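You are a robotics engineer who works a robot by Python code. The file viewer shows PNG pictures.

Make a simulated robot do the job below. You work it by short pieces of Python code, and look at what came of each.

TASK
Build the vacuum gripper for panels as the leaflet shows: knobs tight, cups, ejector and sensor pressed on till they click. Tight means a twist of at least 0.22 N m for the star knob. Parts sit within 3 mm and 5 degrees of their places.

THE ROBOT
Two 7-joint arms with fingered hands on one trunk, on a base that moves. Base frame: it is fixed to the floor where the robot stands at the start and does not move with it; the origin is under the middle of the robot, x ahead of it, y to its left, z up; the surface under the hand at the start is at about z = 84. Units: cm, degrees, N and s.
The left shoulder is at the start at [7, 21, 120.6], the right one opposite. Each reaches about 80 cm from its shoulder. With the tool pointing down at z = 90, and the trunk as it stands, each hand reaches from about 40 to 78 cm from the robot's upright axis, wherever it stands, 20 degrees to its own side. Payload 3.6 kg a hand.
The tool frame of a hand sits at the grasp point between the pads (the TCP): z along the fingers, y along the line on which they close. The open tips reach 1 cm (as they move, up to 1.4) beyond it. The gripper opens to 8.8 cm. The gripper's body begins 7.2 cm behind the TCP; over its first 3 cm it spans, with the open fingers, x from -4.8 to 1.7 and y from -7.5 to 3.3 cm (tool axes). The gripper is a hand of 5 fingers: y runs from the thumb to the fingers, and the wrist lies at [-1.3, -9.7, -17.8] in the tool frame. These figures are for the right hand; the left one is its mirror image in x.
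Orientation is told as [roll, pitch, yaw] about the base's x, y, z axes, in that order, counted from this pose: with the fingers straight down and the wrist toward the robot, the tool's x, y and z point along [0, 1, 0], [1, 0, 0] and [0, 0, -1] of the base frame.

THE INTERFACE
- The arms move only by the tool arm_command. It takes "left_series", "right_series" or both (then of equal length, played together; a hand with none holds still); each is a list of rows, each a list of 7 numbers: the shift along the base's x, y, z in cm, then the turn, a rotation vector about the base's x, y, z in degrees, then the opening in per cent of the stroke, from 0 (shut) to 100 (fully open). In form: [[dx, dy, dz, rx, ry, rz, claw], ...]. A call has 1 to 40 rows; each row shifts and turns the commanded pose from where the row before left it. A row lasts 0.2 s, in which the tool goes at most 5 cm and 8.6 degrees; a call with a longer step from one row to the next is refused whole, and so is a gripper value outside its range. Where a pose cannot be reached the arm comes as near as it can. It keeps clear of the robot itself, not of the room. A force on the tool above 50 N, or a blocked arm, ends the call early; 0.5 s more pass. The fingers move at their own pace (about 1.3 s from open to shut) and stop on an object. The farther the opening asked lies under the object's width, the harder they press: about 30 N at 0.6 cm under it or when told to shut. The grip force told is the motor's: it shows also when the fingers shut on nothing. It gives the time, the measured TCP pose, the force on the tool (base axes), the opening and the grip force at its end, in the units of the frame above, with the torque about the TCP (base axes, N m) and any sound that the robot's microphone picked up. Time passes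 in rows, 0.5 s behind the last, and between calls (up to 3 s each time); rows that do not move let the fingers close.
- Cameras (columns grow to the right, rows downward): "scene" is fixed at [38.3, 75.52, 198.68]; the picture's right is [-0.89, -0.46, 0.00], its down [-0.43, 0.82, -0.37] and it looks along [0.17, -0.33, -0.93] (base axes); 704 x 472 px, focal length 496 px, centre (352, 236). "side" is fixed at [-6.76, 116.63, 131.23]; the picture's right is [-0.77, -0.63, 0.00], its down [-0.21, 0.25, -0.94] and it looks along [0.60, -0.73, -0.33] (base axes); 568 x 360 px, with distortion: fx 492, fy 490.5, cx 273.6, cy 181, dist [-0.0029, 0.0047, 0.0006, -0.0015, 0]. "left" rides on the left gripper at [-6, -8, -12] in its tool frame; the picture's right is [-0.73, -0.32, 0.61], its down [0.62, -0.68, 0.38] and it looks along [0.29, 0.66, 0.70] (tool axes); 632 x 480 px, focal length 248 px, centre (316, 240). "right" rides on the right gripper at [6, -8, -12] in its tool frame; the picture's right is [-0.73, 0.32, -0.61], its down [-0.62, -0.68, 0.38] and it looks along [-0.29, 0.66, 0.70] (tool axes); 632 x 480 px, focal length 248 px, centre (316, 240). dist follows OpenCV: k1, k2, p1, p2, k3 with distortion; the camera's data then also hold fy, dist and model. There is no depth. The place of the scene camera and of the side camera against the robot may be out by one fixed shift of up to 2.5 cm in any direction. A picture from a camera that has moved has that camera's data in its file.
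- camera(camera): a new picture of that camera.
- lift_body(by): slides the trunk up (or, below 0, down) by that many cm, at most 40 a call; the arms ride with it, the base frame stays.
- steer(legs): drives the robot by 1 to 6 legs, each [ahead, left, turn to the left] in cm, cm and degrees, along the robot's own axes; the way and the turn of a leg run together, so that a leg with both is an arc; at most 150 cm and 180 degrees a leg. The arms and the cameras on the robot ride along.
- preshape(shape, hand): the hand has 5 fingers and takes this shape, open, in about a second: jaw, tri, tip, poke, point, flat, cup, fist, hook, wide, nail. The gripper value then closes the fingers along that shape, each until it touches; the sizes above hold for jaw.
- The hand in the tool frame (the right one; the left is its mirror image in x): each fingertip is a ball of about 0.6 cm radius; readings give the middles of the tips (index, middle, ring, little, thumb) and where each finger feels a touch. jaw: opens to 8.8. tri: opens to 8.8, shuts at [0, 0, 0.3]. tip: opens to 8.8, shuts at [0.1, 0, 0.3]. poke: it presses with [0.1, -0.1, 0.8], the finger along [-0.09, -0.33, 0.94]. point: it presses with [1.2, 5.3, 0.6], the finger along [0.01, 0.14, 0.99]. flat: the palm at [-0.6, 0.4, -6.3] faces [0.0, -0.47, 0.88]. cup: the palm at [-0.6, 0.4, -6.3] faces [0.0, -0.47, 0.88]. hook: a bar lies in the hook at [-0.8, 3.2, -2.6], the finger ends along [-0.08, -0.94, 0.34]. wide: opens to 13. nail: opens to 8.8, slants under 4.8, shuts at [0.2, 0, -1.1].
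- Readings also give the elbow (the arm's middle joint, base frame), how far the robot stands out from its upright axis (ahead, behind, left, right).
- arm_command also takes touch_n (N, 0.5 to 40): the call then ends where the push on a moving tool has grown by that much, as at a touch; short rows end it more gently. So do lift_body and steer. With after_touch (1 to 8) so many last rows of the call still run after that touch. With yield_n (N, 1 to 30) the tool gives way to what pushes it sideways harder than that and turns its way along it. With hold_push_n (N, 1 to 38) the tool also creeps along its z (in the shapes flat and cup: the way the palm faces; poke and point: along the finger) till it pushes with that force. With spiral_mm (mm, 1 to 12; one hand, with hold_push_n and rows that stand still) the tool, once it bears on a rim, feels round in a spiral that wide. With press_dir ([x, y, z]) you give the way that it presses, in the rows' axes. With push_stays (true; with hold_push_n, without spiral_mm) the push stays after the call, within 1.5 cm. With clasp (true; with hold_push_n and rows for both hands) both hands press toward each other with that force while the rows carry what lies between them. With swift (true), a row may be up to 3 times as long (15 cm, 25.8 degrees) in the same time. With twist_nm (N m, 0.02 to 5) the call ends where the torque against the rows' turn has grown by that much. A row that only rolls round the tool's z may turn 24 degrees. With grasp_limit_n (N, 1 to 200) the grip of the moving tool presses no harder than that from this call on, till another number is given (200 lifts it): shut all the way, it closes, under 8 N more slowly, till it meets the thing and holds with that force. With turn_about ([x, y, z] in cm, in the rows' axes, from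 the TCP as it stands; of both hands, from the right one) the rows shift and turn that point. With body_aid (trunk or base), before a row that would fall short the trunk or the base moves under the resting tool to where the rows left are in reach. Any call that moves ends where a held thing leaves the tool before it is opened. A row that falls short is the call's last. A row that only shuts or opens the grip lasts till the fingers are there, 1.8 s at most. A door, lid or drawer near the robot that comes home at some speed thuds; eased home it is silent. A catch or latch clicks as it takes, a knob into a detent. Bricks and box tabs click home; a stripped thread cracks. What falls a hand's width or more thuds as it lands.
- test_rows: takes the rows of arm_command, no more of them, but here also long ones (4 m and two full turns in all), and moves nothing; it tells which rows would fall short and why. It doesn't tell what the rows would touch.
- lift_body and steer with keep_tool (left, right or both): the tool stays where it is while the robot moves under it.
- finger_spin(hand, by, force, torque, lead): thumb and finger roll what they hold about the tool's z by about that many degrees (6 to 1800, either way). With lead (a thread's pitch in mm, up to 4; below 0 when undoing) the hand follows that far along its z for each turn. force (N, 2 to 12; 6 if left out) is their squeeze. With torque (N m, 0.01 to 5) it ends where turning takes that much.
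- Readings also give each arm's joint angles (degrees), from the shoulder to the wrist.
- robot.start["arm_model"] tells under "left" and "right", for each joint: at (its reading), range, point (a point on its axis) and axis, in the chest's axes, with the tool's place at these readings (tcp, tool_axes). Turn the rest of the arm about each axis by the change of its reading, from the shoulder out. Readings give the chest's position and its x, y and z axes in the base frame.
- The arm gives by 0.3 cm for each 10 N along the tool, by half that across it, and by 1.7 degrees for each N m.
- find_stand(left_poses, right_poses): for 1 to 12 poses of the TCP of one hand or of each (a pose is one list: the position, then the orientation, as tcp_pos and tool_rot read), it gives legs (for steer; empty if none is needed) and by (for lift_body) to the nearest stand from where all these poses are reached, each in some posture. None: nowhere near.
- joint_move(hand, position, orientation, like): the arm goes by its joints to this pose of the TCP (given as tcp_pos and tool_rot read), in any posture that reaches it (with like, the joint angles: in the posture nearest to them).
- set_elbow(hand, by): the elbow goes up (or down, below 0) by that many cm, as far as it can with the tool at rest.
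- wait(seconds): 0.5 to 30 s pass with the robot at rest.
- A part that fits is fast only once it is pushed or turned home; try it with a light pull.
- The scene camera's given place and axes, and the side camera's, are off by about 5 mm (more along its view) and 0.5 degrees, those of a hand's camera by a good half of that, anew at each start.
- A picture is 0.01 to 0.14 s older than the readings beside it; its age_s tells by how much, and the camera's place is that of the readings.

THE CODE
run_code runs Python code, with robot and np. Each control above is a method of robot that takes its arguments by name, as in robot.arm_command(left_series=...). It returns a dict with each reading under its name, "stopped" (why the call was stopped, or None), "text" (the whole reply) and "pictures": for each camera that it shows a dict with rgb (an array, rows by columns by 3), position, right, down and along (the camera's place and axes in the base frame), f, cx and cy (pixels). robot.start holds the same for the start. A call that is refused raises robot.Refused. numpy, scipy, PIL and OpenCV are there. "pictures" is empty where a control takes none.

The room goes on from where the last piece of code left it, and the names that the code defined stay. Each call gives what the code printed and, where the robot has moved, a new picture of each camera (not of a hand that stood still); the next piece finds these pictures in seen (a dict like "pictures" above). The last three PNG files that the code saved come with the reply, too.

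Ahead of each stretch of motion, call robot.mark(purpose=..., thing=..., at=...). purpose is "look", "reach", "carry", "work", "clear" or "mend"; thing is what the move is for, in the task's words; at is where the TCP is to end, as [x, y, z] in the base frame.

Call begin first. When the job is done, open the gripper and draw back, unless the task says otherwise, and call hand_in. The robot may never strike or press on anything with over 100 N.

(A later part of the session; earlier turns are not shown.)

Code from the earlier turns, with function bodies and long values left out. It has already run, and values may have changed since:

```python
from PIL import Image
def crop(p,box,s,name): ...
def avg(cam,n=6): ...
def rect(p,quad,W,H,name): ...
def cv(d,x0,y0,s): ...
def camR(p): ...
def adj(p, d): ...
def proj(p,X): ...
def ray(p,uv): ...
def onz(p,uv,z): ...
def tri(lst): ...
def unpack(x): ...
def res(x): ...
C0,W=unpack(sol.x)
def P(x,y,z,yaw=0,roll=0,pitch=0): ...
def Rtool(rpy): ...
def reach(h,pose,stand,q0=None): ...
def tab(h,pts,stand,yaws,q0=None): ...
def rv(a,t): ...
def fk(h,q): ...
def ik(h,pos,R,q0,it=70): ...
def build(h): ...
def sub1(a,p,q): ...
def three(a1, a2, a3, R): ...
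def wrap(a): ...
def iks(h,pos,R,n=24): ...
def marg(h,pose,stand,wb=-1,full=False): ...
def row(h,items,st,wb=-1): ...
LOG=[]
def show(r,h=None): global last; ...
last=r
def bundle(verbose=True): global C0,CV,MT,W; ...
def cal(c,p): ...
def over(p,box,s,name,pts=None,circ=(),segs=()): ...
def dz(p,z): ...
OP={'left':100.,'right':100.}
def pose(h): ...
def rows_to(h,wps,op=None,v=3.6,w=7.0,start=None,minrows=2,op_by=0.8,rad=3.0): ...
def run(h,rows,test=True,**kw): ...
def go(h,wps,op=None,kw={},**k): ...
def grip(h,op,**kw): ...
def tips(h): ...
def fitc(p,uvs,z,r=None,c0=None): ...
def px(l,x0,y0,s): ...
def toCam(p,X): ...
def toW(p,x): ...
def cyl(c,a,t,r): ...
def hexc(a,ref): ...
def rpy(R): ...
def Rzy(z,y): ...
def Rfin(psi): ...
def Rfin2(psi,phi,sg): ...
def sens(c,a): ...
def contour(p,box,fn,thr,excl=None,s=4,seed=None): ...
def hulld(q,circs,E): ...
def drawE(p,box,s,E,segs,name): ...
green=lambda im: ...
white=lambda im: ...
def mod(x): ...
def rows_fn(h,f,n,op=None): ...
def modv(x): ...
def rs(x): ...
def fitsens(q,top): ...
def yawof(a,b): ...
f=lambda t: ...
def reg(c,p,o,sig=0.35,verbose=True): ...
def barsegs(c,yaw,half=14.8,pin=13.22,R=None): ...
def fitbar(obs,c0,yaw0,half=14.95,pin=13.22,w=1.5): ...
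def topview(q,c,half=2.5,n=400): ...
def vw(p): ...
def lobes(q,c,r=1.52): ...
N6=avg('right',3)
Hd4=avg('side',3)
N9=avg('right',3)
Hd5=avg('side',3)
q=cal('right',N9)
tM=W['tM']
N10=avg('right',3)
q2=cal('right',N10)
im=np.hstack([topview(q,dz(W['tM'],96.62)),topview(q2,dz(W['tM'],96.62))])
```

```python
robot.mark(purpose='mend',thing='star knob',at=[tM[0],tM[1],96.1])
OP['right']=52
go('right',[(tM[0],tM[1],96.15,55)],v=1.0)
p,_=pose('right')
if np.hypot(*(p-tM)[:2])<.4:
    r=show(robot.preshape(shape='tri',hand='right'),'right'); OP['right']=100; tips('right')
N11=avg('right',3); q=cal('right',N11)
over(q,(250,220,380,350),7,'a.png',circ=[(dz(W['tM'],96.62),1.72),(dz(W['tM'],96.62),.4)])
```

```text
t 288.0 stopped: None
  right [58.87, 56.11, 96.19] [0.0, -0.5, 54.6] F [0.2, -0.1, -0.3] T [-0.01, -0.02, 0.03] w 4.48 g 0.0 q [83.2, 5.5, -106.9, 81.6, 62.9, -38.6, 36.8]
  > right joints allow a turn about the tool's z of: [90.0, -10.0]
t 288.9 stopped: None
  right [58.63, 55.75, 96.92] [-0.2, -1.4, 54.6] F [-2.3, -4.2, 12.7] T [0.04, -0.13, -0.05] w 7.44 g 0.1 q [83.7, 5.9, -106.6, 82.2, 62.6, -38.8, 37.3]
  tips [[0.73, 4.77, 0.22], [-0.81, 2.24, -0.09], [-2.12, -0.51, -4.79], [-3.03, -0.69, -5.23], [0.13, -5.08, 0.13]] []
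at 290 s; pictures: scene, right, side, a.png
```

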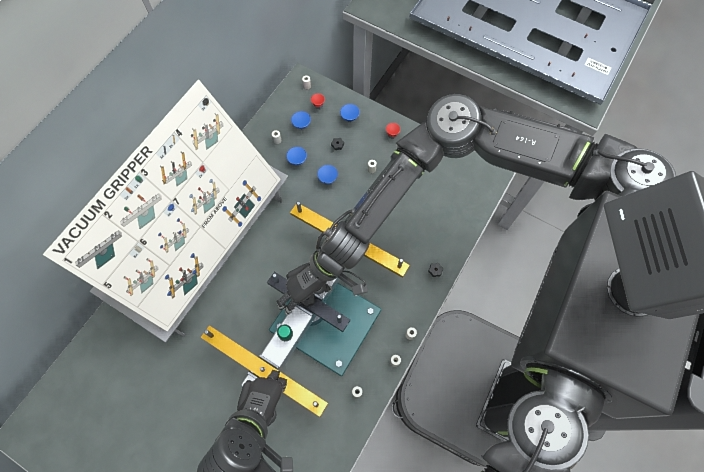

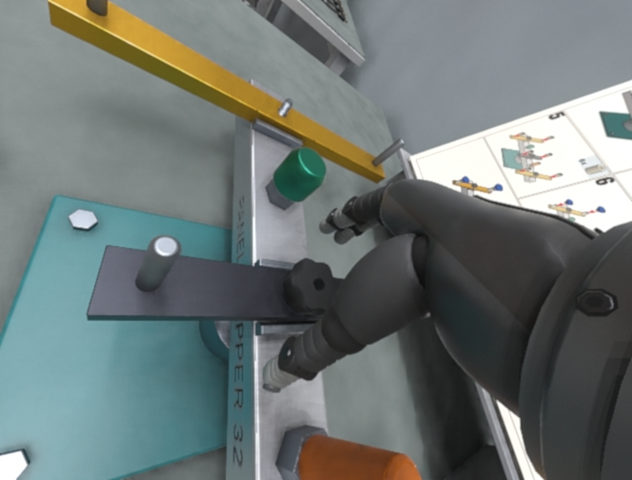

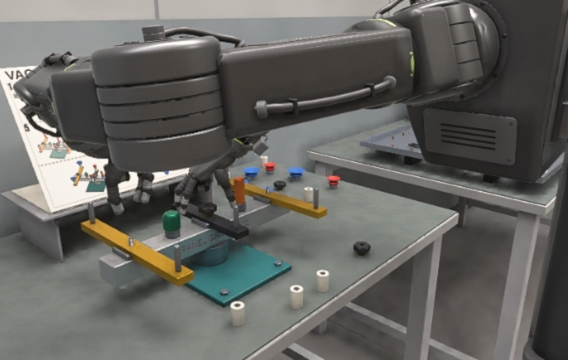

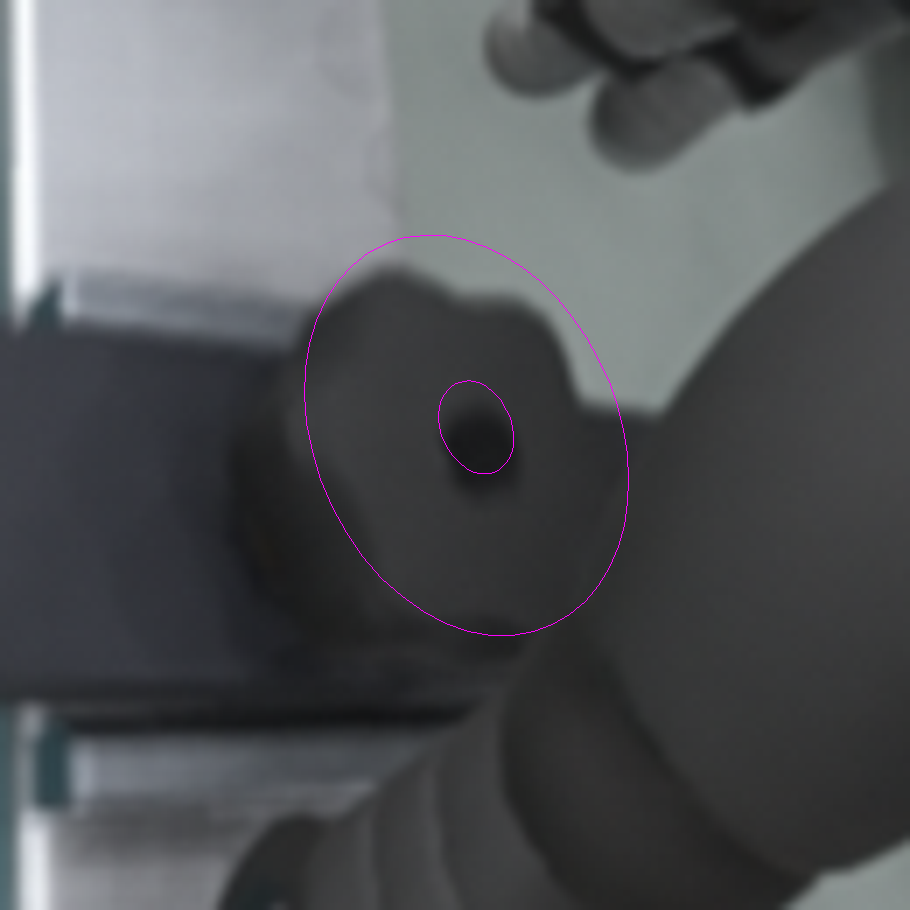

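```python
robot.mark(purpose='work',thing='star knob',at=[tM[0],tM[1],96.1])
grip('right',50); tips('right')
p,_=pose('right')
if np.hypot(*(p-tM)[:2])<.25 and abs(p[2]-96.15)<.2:
    grip('right',0,grasp_limit_n=14); tips('right')
N11=avg('right',3); q=cal('right',N11)
over(q,(250,220,380,350),7,'a.png',circ=[(dz(W['tM'],96.62),1.72),(dz(W['tM'],96.62),.4)])
```

```text
t 290.9 stopped: None
  right [58.97, 56.04, 96.08] [0.0, -0.6, 54.6] F [0.0, -0.2, 0.6] T [0.01, 0.01, -0.04] w 4.04 g 0.0 q [83.2, 5.5, -106.9, 81.6, 62.9, -38.6, 36.9]
  > right joints allow a turn about the tool's z of: [90.0, -10.0]
  tips [[0.75, 2.65, 0.32], [-0.67, 2.54, 0.3], [-2.12, -0.51, -4.79], [-3.03, -0.69, -5.23], [-0.02, -2.51, 0.2]] []
t 293.1 stopped: None
  right [59.0, 56.01, 96.06] [0.0, -0.6, 54.6] F [1.0, -0.6, -0.3] T [-0.03, -0.02, 0.01] w 2.64 g 14.1 q [83.2, 5.5, -106.9, 81.6, 62.9, -38.6, 36.9]
  > right joints allow a turn about the tool's z of: [90.0, -10.0]
  tips [[0.86, 1.76, 0.22], [-0.72, 1.86, 0.34], [-2.06, -0.54, -5.21], [-2.96, -0.71, -5.78], [-0.01, -2.05, 0.33]] [('right_touch', [[0.75, 1.48, 0.28], [-0.55, 1.52, 0.27], None, None, [0.03, -1.8, 0.32]])]
at 293 s; pictures: scene, right, side, a.png
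```

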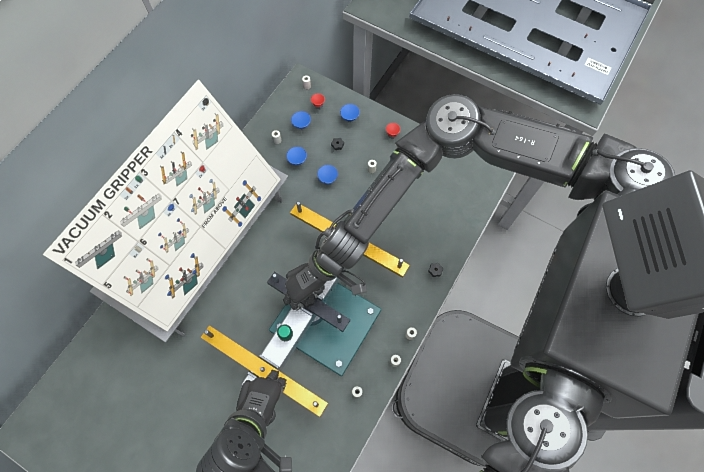

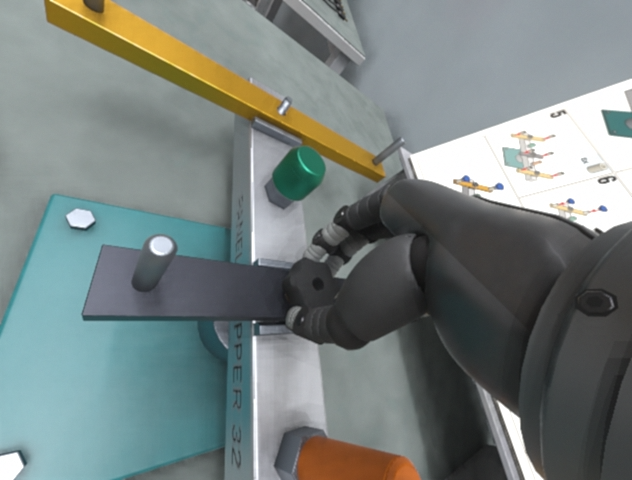

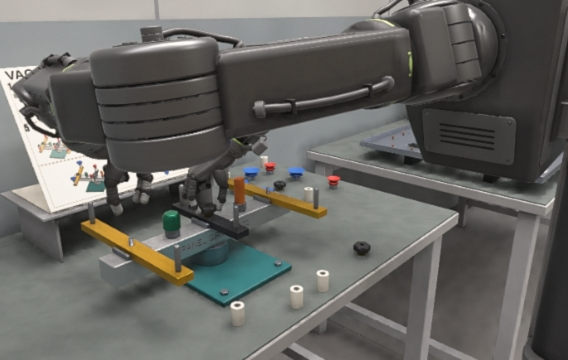

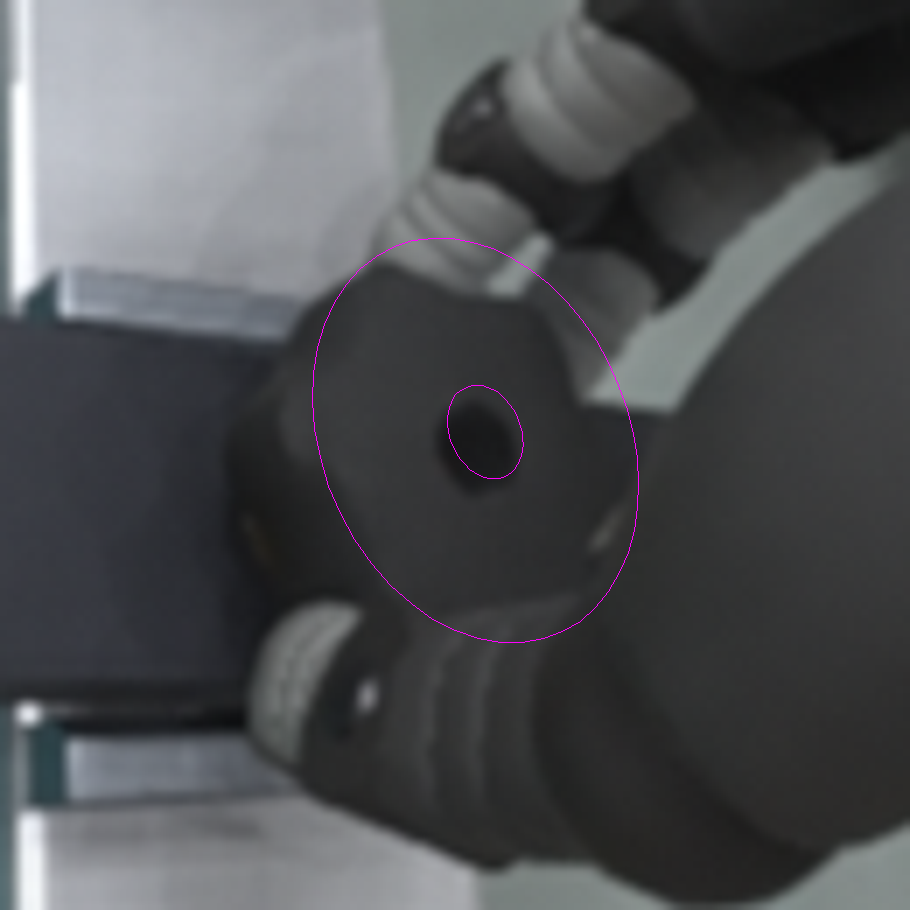

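```python
def ktorque(h,c):
    p,R=pose(h); F=np.array(last[h+'_wrist_force']); T=np.array(last[h+'_ft_torque']); d=(p-c)/100
    return T[2]+d[0]*F[1]-d[1]*F[0]
def quiet(h,rows,**kw):
    global last
    last=robot.arm_command(**{h+'_series':rows},**kw); OP[h]=rows[-1][6]; LOG.append(last['text']); return last
def twist(h,c,goal=0.3,step=6,nmax=6):
    best=0
    for i in range(nmax):
        r=quiet(h,[[0,0,0,0,0,-step/3,0]]*3); t=ktorque(h,c); ft=r[h+'_fingertips']
        print('yaw',r[h+'_tool_rot'][2],'pos',r[h+'_tcp_pos'],'T %.3f'%t,r[h+'_ft_torque'],'F',r[h+'_wrist_force'],'g',r[h+'_grip_force'],'tips',ft[0],ft[1],ft[4],[l for l in r['text'].split('\n') if 'heard' in l or 'stopped' in l])
        if t>=goal or abs(ft[4][0])>0.8 or t<best-0.06 or np.linalg.norm(r[h+'_wrist_force'])>10: break
        best=max(best,t)
twist('right',tM,nmax=4)
N12=avg('right',3); q2=cal('right',N12)
im=np.hstack([topview(q,dz(W['tM'],96.62)),topview(q2,dz(W['tM'],96.62))]); Image.fromarray(np.clip(im*2.5,0,255).astype(np.uint8)).save('c.png')
```

```text
yaw 49.2 pos [58.96, 56.06, 96.06] T 0.110 [-0.05, 0.01, 0.11] F [-0.7, -2.2, 0.6] g 14.0 tips [0.86, 1.76, 0.22] [-0.72, 1.86, 0.34] [-0.18, -2.17, 0.27] []
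yaw 43.0 pos [58.87, 56.11, 96.14] T 0.132 [0.01, 0.02, 0.13] F [-2.3, -0.8, 0.0] g 14.4 tips [0.79, 1.76, 0.31] [-0.65, 1.95, 0.32] [-0.01, -2.06, 0.23] []
yaw 37.4 pos [58.77, 56.37, 96.04] T 0.304 [0.03, 0.03, 0.3] F [-2.7, 2.8, -1.3] g 14.0 tips [0.71, 1.71, 0.33] [-0.8, 1.88, 0.25] [-0.01, -2.06, 0.23] []
at 296 s; pictures: scene, right, side, c.png
```

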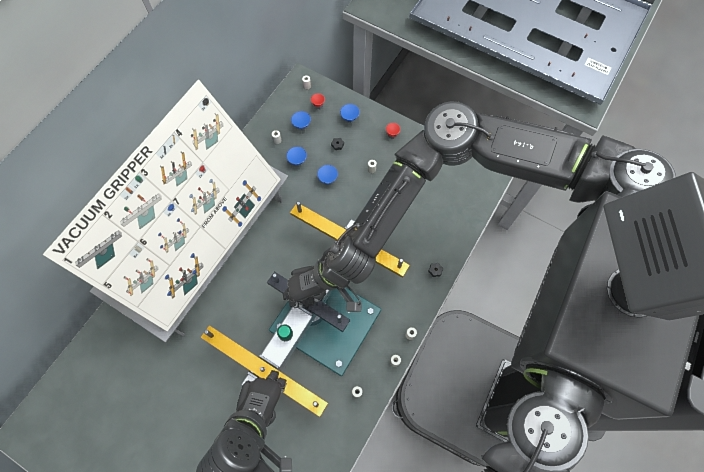

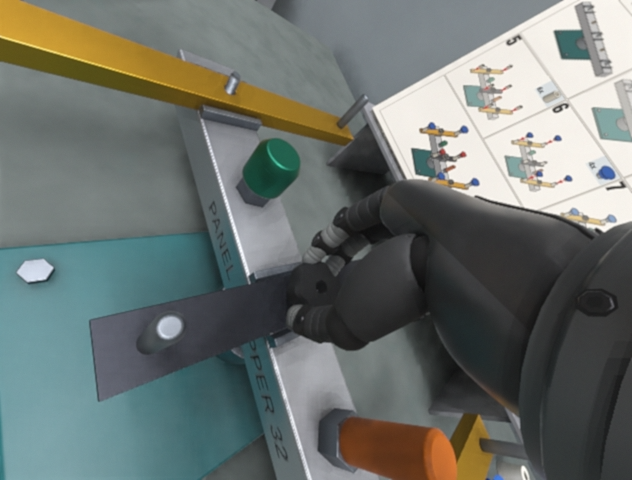

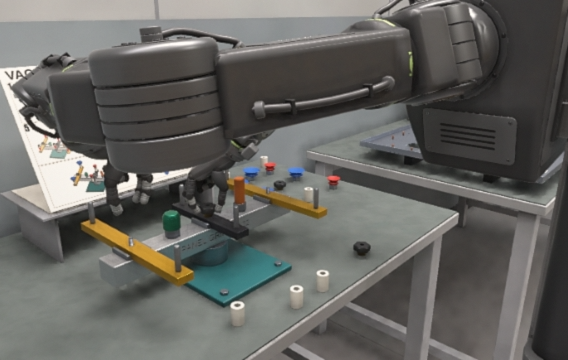

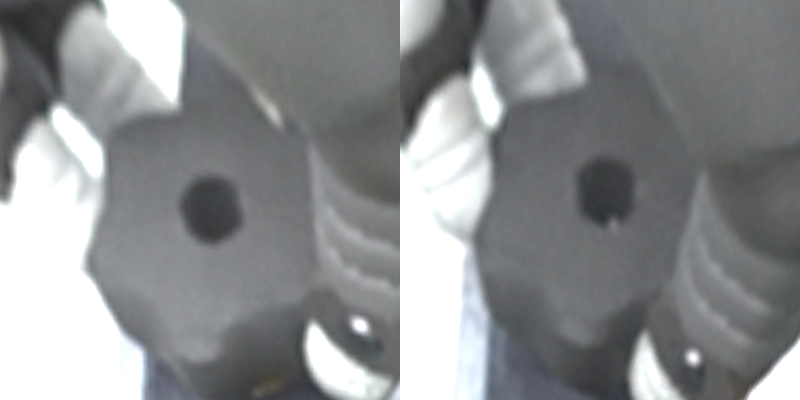

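```python
r=robot.wait(seconds=0.6); last=r; print([l for l in r['text'].split('\n') if 'force' in l or 'torque' in l or 'mean' in l], ktorque('right',tM))
```

```text
['left_wrist_force: [-0.1, 0.0, 0.6]', 'left_mean force: [0.21, -0.16, -0.03]', 'left_ft_torque: [-0.01, 0.02, -0.01]', 'left_grip_force: 0.0', 'right_wrist_force: [-3.6, 3.2, -0.3]', 'right_mean force: [-3.81, 3.07, -0.41]', 'right_ft_torque: [0.0, 0.01, 0.29]', 'right_grip_force: 13.5'] 0.2956537017529105
at 297 s; pictures: scene, side
```

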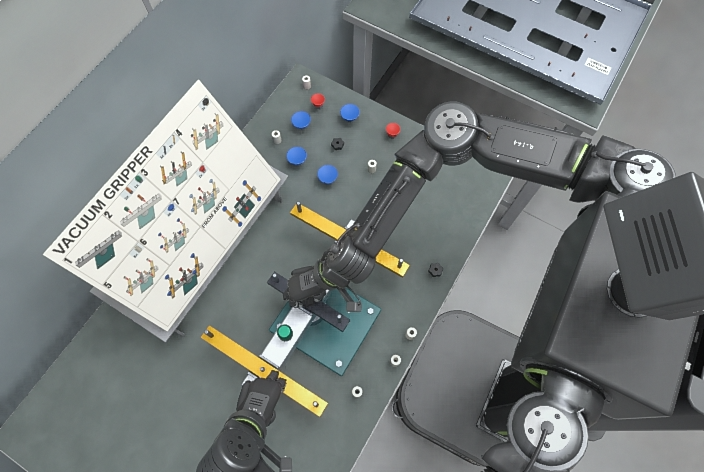

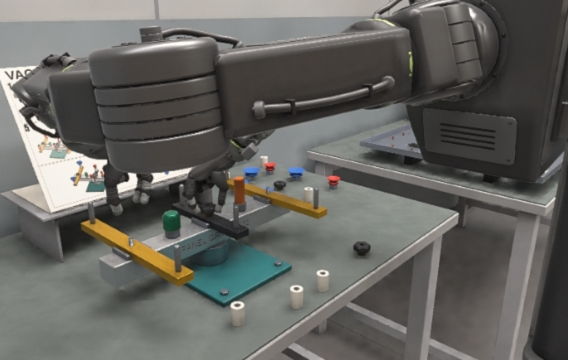

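```python
robot.mark(purpose='clear',thing='star knob',at=[58.9,56,103])
grip('right',52)
k1=W['k1']; robot.mark(purpose='reach',thing='star knob',at=[k1[0],k1[1],85.95])
go('right',[(58.9,56.1,103.3,37),(66,33,103,20),(k1[0]-.5,k1[1]+1,96,5),(k1[0],k1[1],91,3)],op=80,rad=2.5)
r=show(robot.preshape(shape='tip',hand='right'),'right'); OP['right']=100
N0=avg('right',3); q=cal('right',N0)
over(q,(60,40,460,440),3.3,'a.png',pts={k:W[k] for k in ['k1','b1','b2','b3','b4','s1','s2','s3','r1','r2']},circ=[(k1,1.72)])
```

```text
t 299.1 stopped: None
  right [58.85, 56.16, 96.15] [0.0, -0.3, 37.4] F [-0.4, 0.2, 1.1] T [0.01, 0.02, -0.01] w 4.5 g 0.1 q [81.7, 3.6, -105.4, 84.0, 49.2, -50.5, 62.0]
  > right joints allow a turn about the tool's z of: [70.0, -30.0]
t 303.5 stopped: None
  right [75.01, 13.47, 90.88] [0.2, 0.2, 2.3] F [0.3, 0.2, -0.1] T [-0.01, -0.07, -0.01] w 7.03 g 0.1 q [76.2, 38.6, -104.4, 60.6, 68.2, -31.6, 37.2]
  > right joints allow a turn about the tool's z of: [80.0, 0.0]
t 304.4 stopped: None
  right [74.97, 13.59, 91.04] [0.2, 0.2, 2.3] F [-0.2, 0.2, -0.3] T [0.01, 0.0, -0.02] w 8.31 g 0.1 q [76.3, 38.7, -104.4, 60.8, 68.1, -31.7, 37.3]
at 304 s; pictures: scene, right, side, a.png
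```

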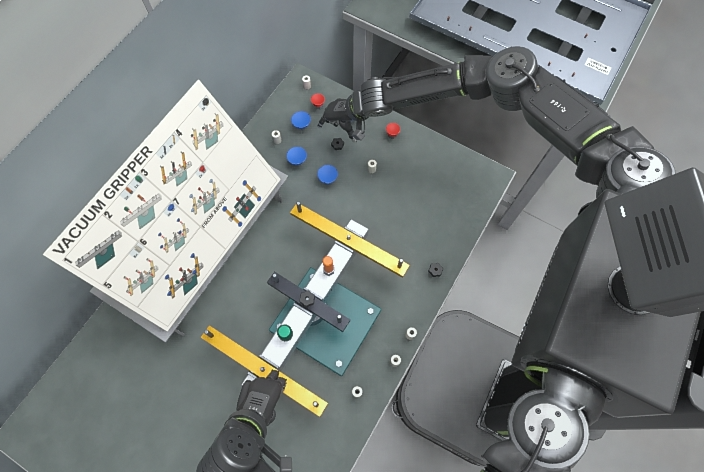

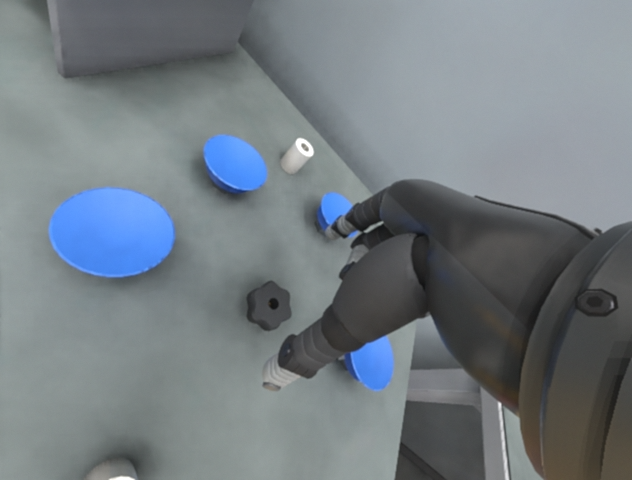

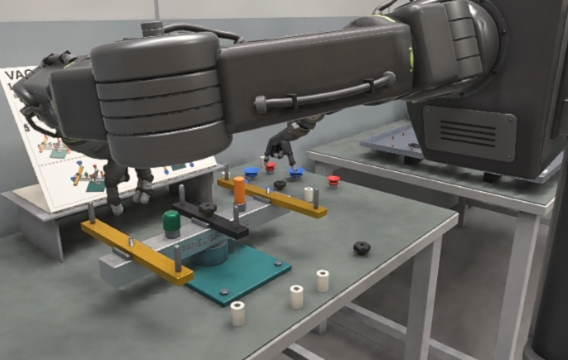

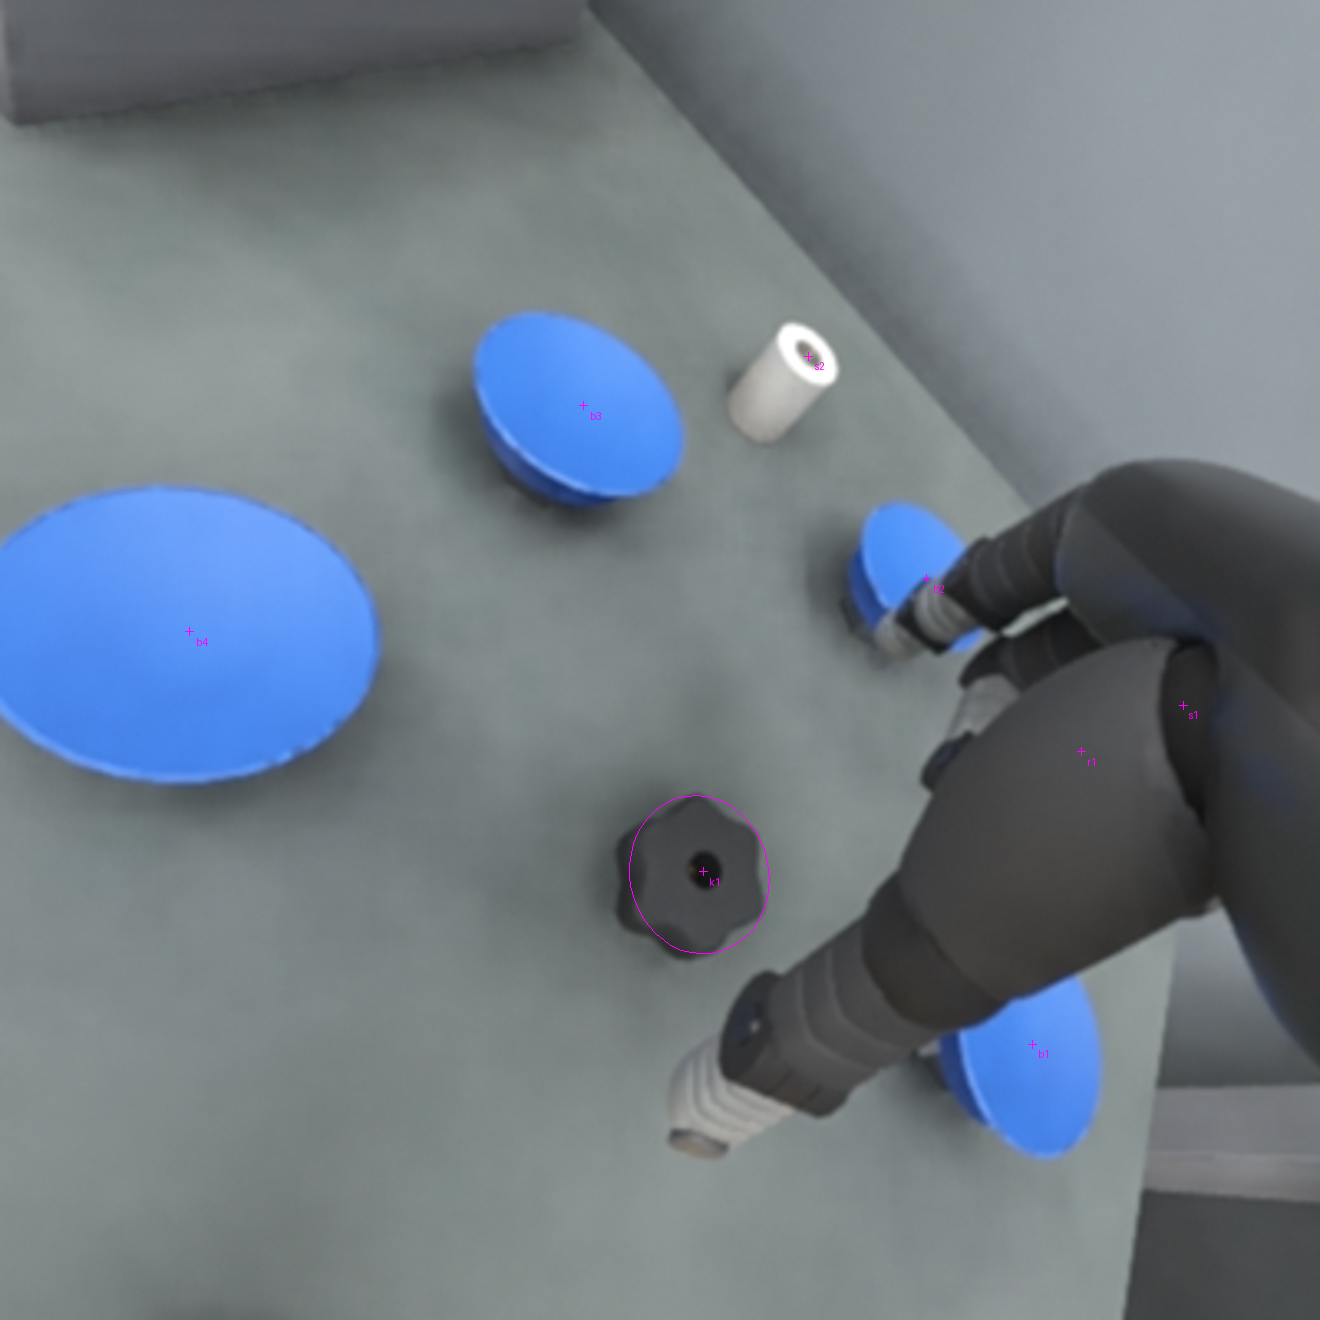

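```python
NK1=N0
go('right',[(k1[0],k1[1],85.95,3)],op=52,v=1.5,op_by=.6)
grip('right',0,grasp_limit_n=7); tips('right'); zg=pose('right')[0][2]
N2=avg('right',3)
if last['right_width']>2:
    tR=W['tR']; robot.mark(purpose='carry',thing='star knob',at=[tR[0],tR[1],96.9])
    p,_=pose('right')
    go('right',[p+[0,0,6],(63,30,100,45),(tR[0],tR[1],100.8,55),(tR[0],tR[1],98.3,55)],v=3.4,rad=2.2); tips('right')
N3=avg('right',3); q=cal('right',N3); Hd=avg('side',3)
over(q,(150,150,400,420),5,'b.png',pts={k:W[k] for k in ['tR','hR','cRn','cRf']})
crop(Hd,(240,160,300,210),14,'c.png')
crop(N2,(270,240,360,330),5,'a.png')
```

```text
t 306.5 stopped: None
  right [74.82, 13.5, 85.91] [-0.1, -0.3, 2.9] F [0.8, 0.6, -1.1] T [0.0, 0.01, -0.02] w 4.35 g 0.0 q [69.7, 34.0, -103.4, 51.5, 68.7, -25.7, 34.0]
  > right joints allow a turn about the tool's z of: [70.0, 0.0]
t 308.1 stopped: None
  right [74.93, 13.5, 85.8] [-0.1, -0.3, 2.9] F [-0.9, 0.4, -0.4] T [-0.01, 0.02, -0.05] w 3.02 g 7.3 q [69.7, 34.1, -103.4, 51.5, 68.8, -25.6, 33.9]
  > right joints allow a turn about the tool's z of: [70.0, 0.0]
  tips [[0.07, 2.06, 0.29], [-0.72, -0.34, -4.62], [-2.1, -0.55, -5.13], [-2.97, -0.71, -5.62], [-0.01, -2.17, 0.14]] [('right_touch', [[0.1, 1.58, 0.33], None, None, None, [-0.03, -1.81, 0.24]])]
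t 312.7 stopped: None
  right [57.84, 39.08, 98.3] [0.3, -0.1, 55.1] F [-0.2, -1.3, -0.7] T [-0.01, -0.03, 0.0] w 3.05 g 7.2 q [86.1, 36.4, -106.1, 105.0, 67.2, -37.8, 24.1]
  > right joints allow a turn about the tool's z of: [150.0, -100.0]
  tips [[0.07, 2.06, 0.29], [-0.67, -0.23, -4.93], [-1.98, -0.6, -5.48], [-3.11, -0.46, -5.91], [-0.11, -2.18, 0.22]] [('right_touch', [[-0.01, 1.53, 0.31], None, None, None, [0.04, -1.8, 0.21]])]
at 313 s; pictures: scene, right, side, b.png, c.png, a.png
```

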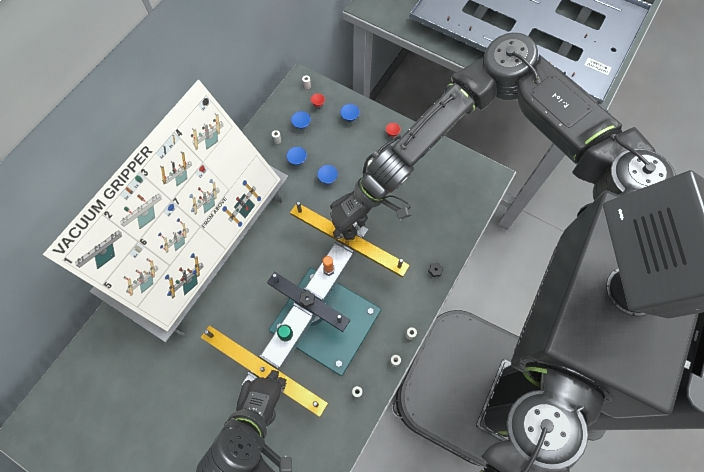

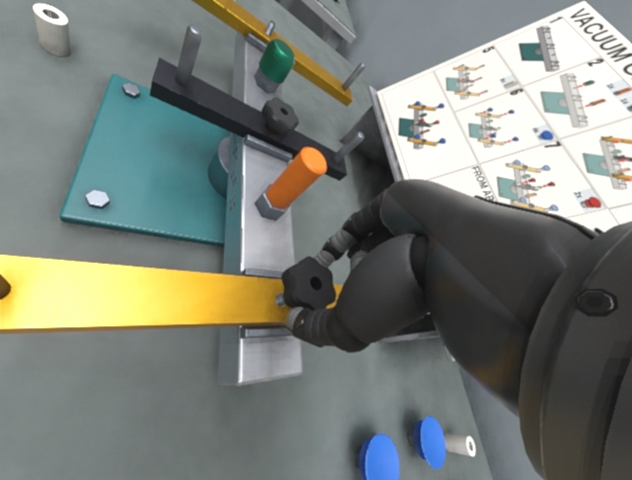

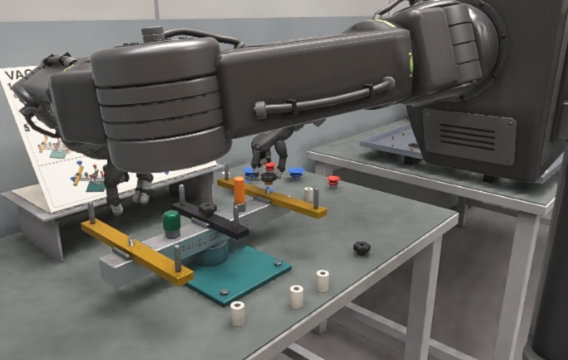

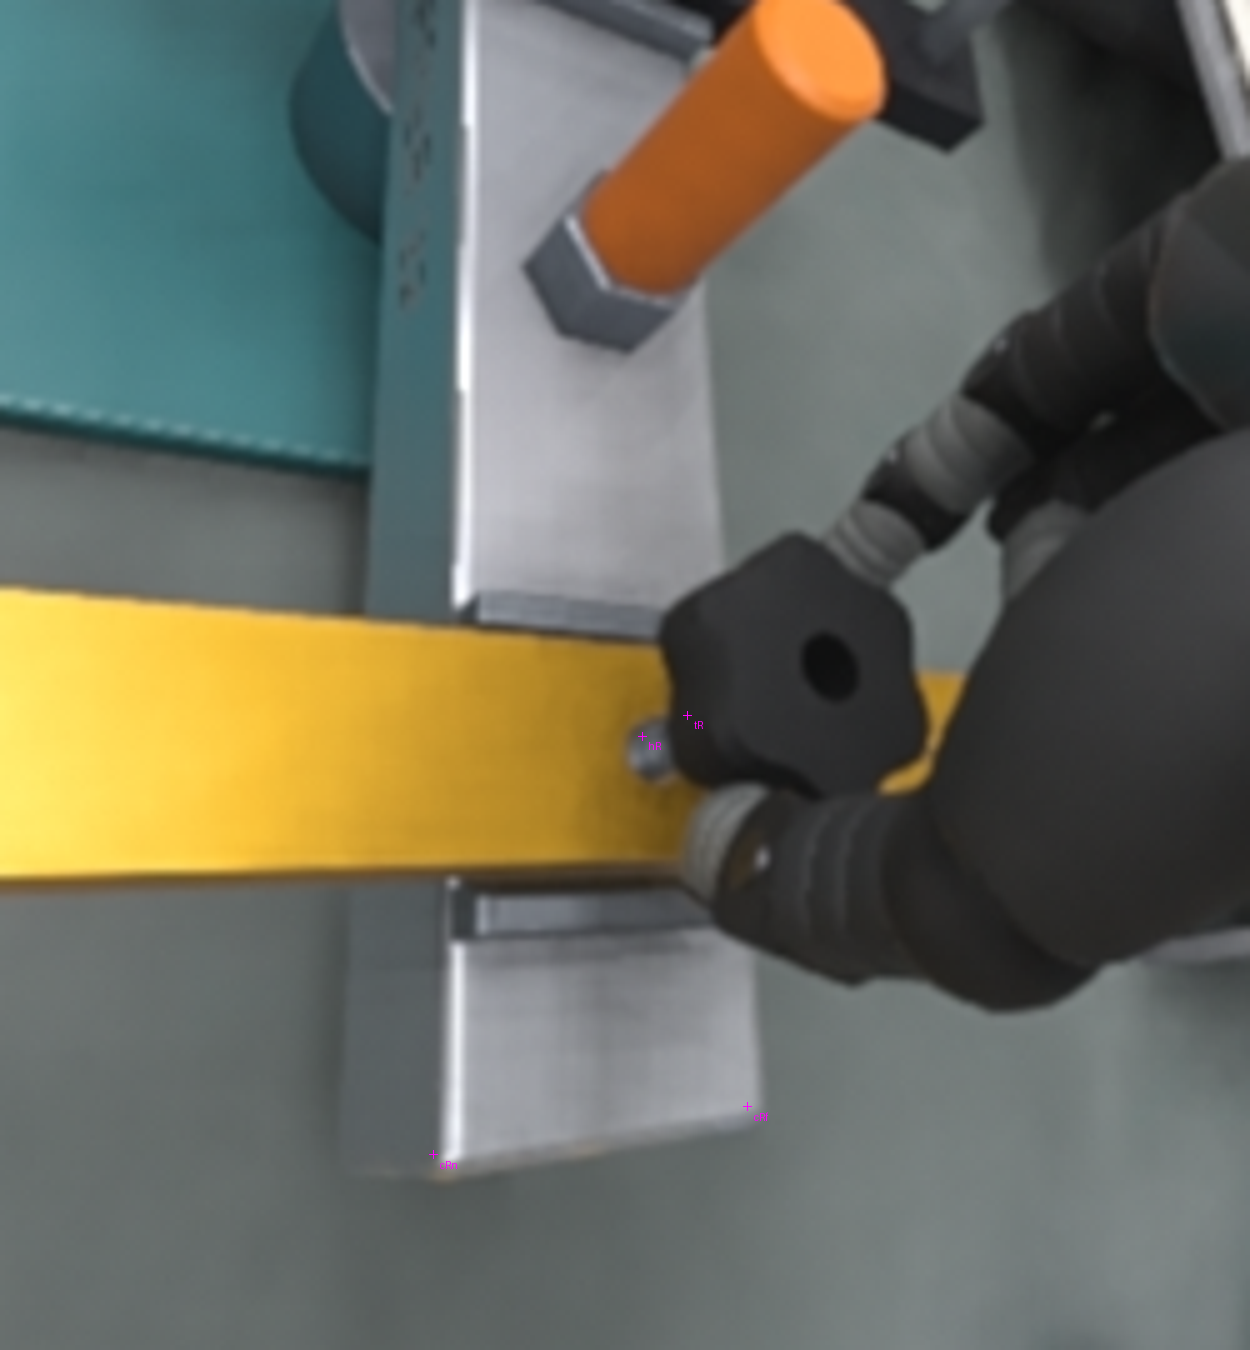

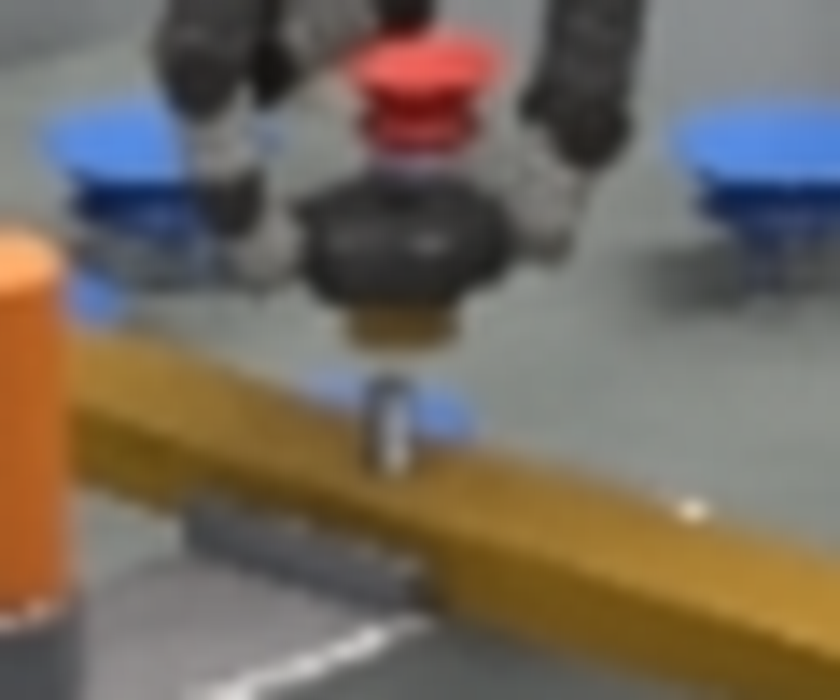

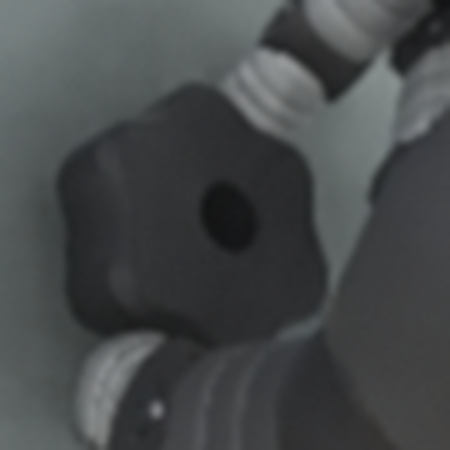

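```python
o=cv(dict(hR=(655,750),cRn=(449,1168),cRf=(760,1118)),150,150,5); o.update(bo1=(97.5,198.3),bo2=(132,89.3),s6=(50.5,14))
q=reg('right',N3,o)
zt=86.22+98.3-85.86
kt=onz(q,(150+830/5,150+666/5),zt); print('top',kt,'stud',W['tR'])
for nm,X in [('top',kt),('bot',kt-[0,0,2.2]),('stud',W['tR']),('base',W['hR'])]: print(nm,(proj(C0['side'],X)-[240,160])*14)
```

```text
reg [-0.14 -0.19 -0.09  0.05 -0.04  0.13] [-0.2 -0.   0.1  0.1 -0.   0.   0.1 -0.  -0.5 -0.1  0.3 -0.1]
top [57.77 39.18 98.66] stud [57.86 39.15 95.63]
top [392.85 205.34]
bot [393.78 339.48]
stud [391.28 388.18]
base [391.79 461.67]
at 313 s; pictures: none, as the robot has not moved
```

```python
print(tri([(q,(150+830/5,150+666/5)),(C0['side'],(240+404/14,160+192/14))]))
rows=[[0.21,0.02,-0.2,0,0,0,0]]+[[0,0,-0.2,0,0,0,0]]*3+[[0,0,-0.15,0,0,0,0]]*8
run('right',rows,touch_n=3); tips('right')
N4=avg('right',3); Hd2=avg('side',3)
Image.fromarray(np.hstack([np.array(crop(x,(260,240,360,330),6,'a.png')) for x in (N3,N4)])).save('a.png')
Image.fromarray(np.hstack([np.array(crop(x,(245,160,295,205),13,'b.png')) for x in (Hd,Hd2)])).save('b.png')
```

```text
[57.59 39.12 98.89]
t 315.8 stopped: stopped in row 12 (right hand): the force on the tool changed by as much as was asked; the commanded pose now lies on the row's line, as far along as the tool got
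  right [58.1, 39.16, 96.71] [0.3, -0.1, 55.1] F [-0.4, -1.3, 0.4] T [0.0, -0.01, -0.01] w 3.0 g 7.1 q [84.0, 35.3, -107.0, 102.8, 65.3, -36.0, 24.3]
  > right joints allow a turn about the tool's z of: [150.0, -10.0]
  > stopped in row 12 (right hand): the force on the tool changed by as much as was asked; the commanded pose now lies on the row's line, as far along as the tool got
  tips [[0.01, 1.87, 0.35], [-0.67, -0.23, -4.93], [-1.98, -0.6, -5.48], [-3.11, -0.46, -5.91], [-0.11, -2.38, 0.18]] [('right_touch', [[0.03, 1.49, 0.28], None, None, None, [-0.04, -1.8, 0.19]])]
at 316 s; pictures: scene, right, side, a.png, b.png
```

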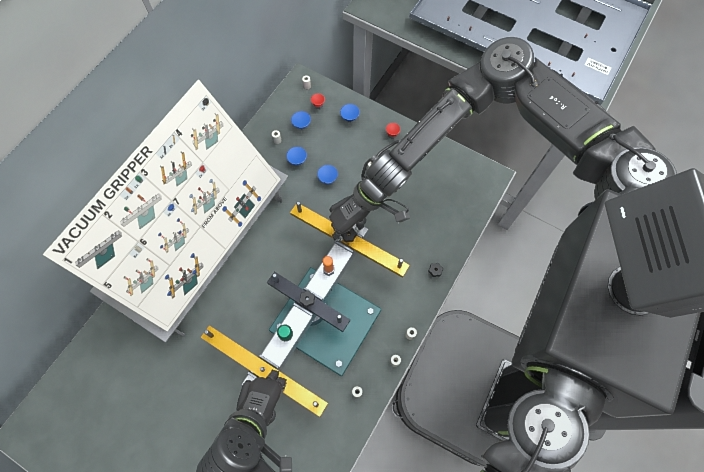

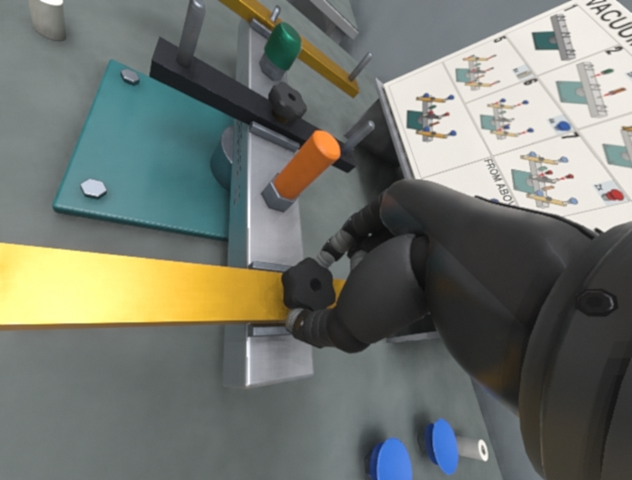

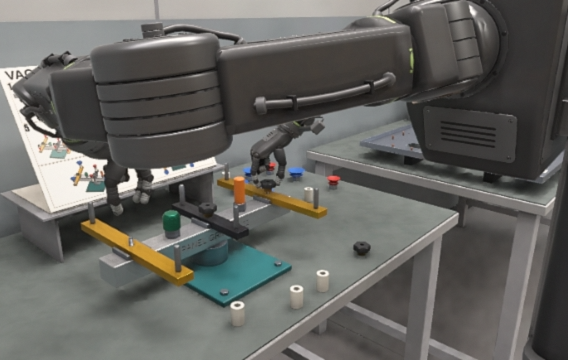

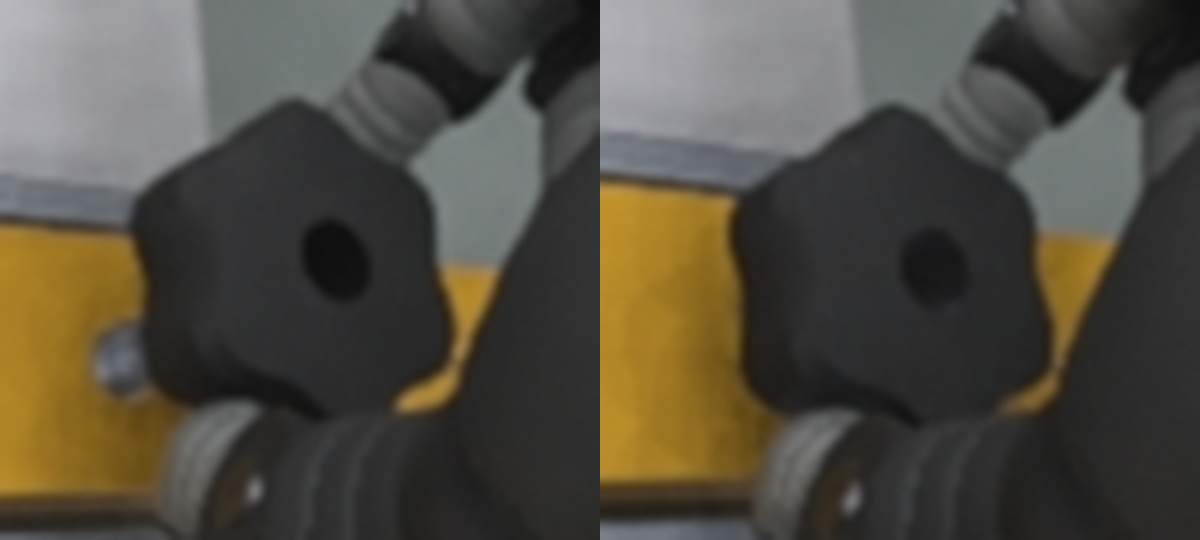

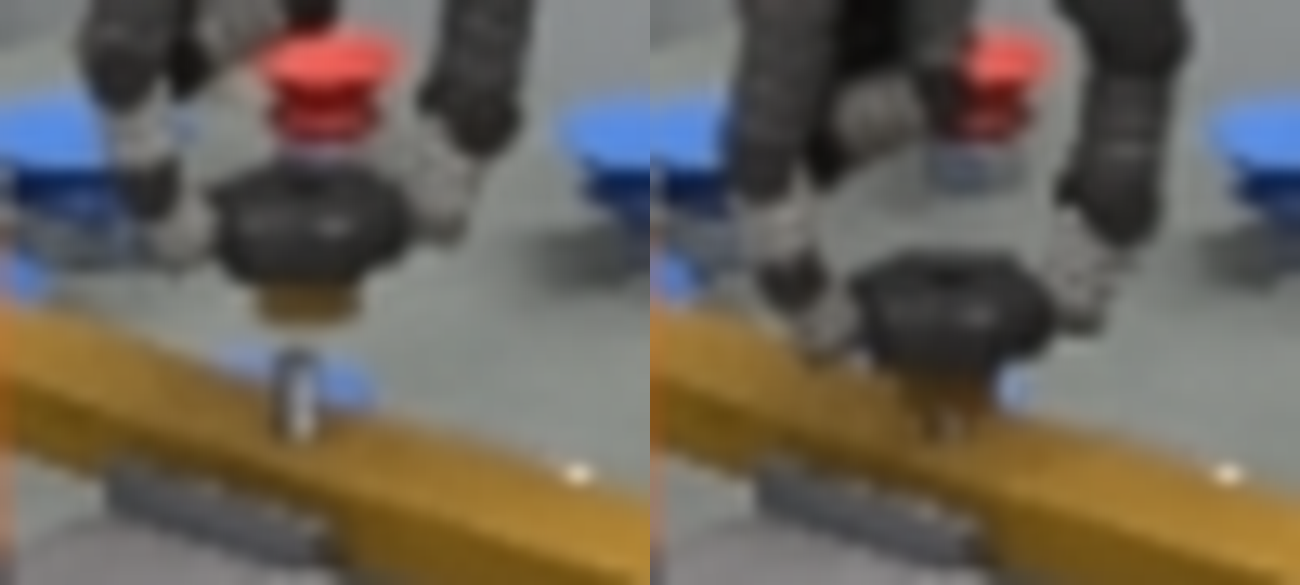

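```python
robot.mark(purpose='work',thing='star knob',at=[tR[0],tR[1],96.1])
r=show(robot.finger_spin(hand='right',by=1400,force=7,lead=1.5),'right'); tips('right')
N5=avg('right',3); Hd3=avg('side',3)
Image.fromarray(np.hstack([np.array(crop(x,(260,240,360,330),6,'a.png')) for x in (N4,N5)])).save('a.png')
Image.fromarray(np.hstack([np.array(crop(x,(245,160,295,205),13,'b.png')) for x in (Hd2,Hd3)])).save('b.png')
```

```text
t 375.1 stopped: None
  right [58.12, 39.2, 96.4] [0.3, -0.1, 55.1] F [-0.6, 0.0, -0.3] T [0.0, -0.01, -0.01] w 3.8 g 0.1 q [83.5, 35.2, -107.1, 102.6, 64.7, -35.7, 24.4]
  > fingers rolled: 1048.0
  > strokes: 30
  tips [[0.03, 2.39, 0.33], [-0.71, -0.08, -4.38], [-2.17, -0.52, -4.9], [-2.99, -0.6, -5.47], [-0.19, -2.68, 0.21]] []
at 375 s; pictures: scene, right, side, a.png, b.png
```

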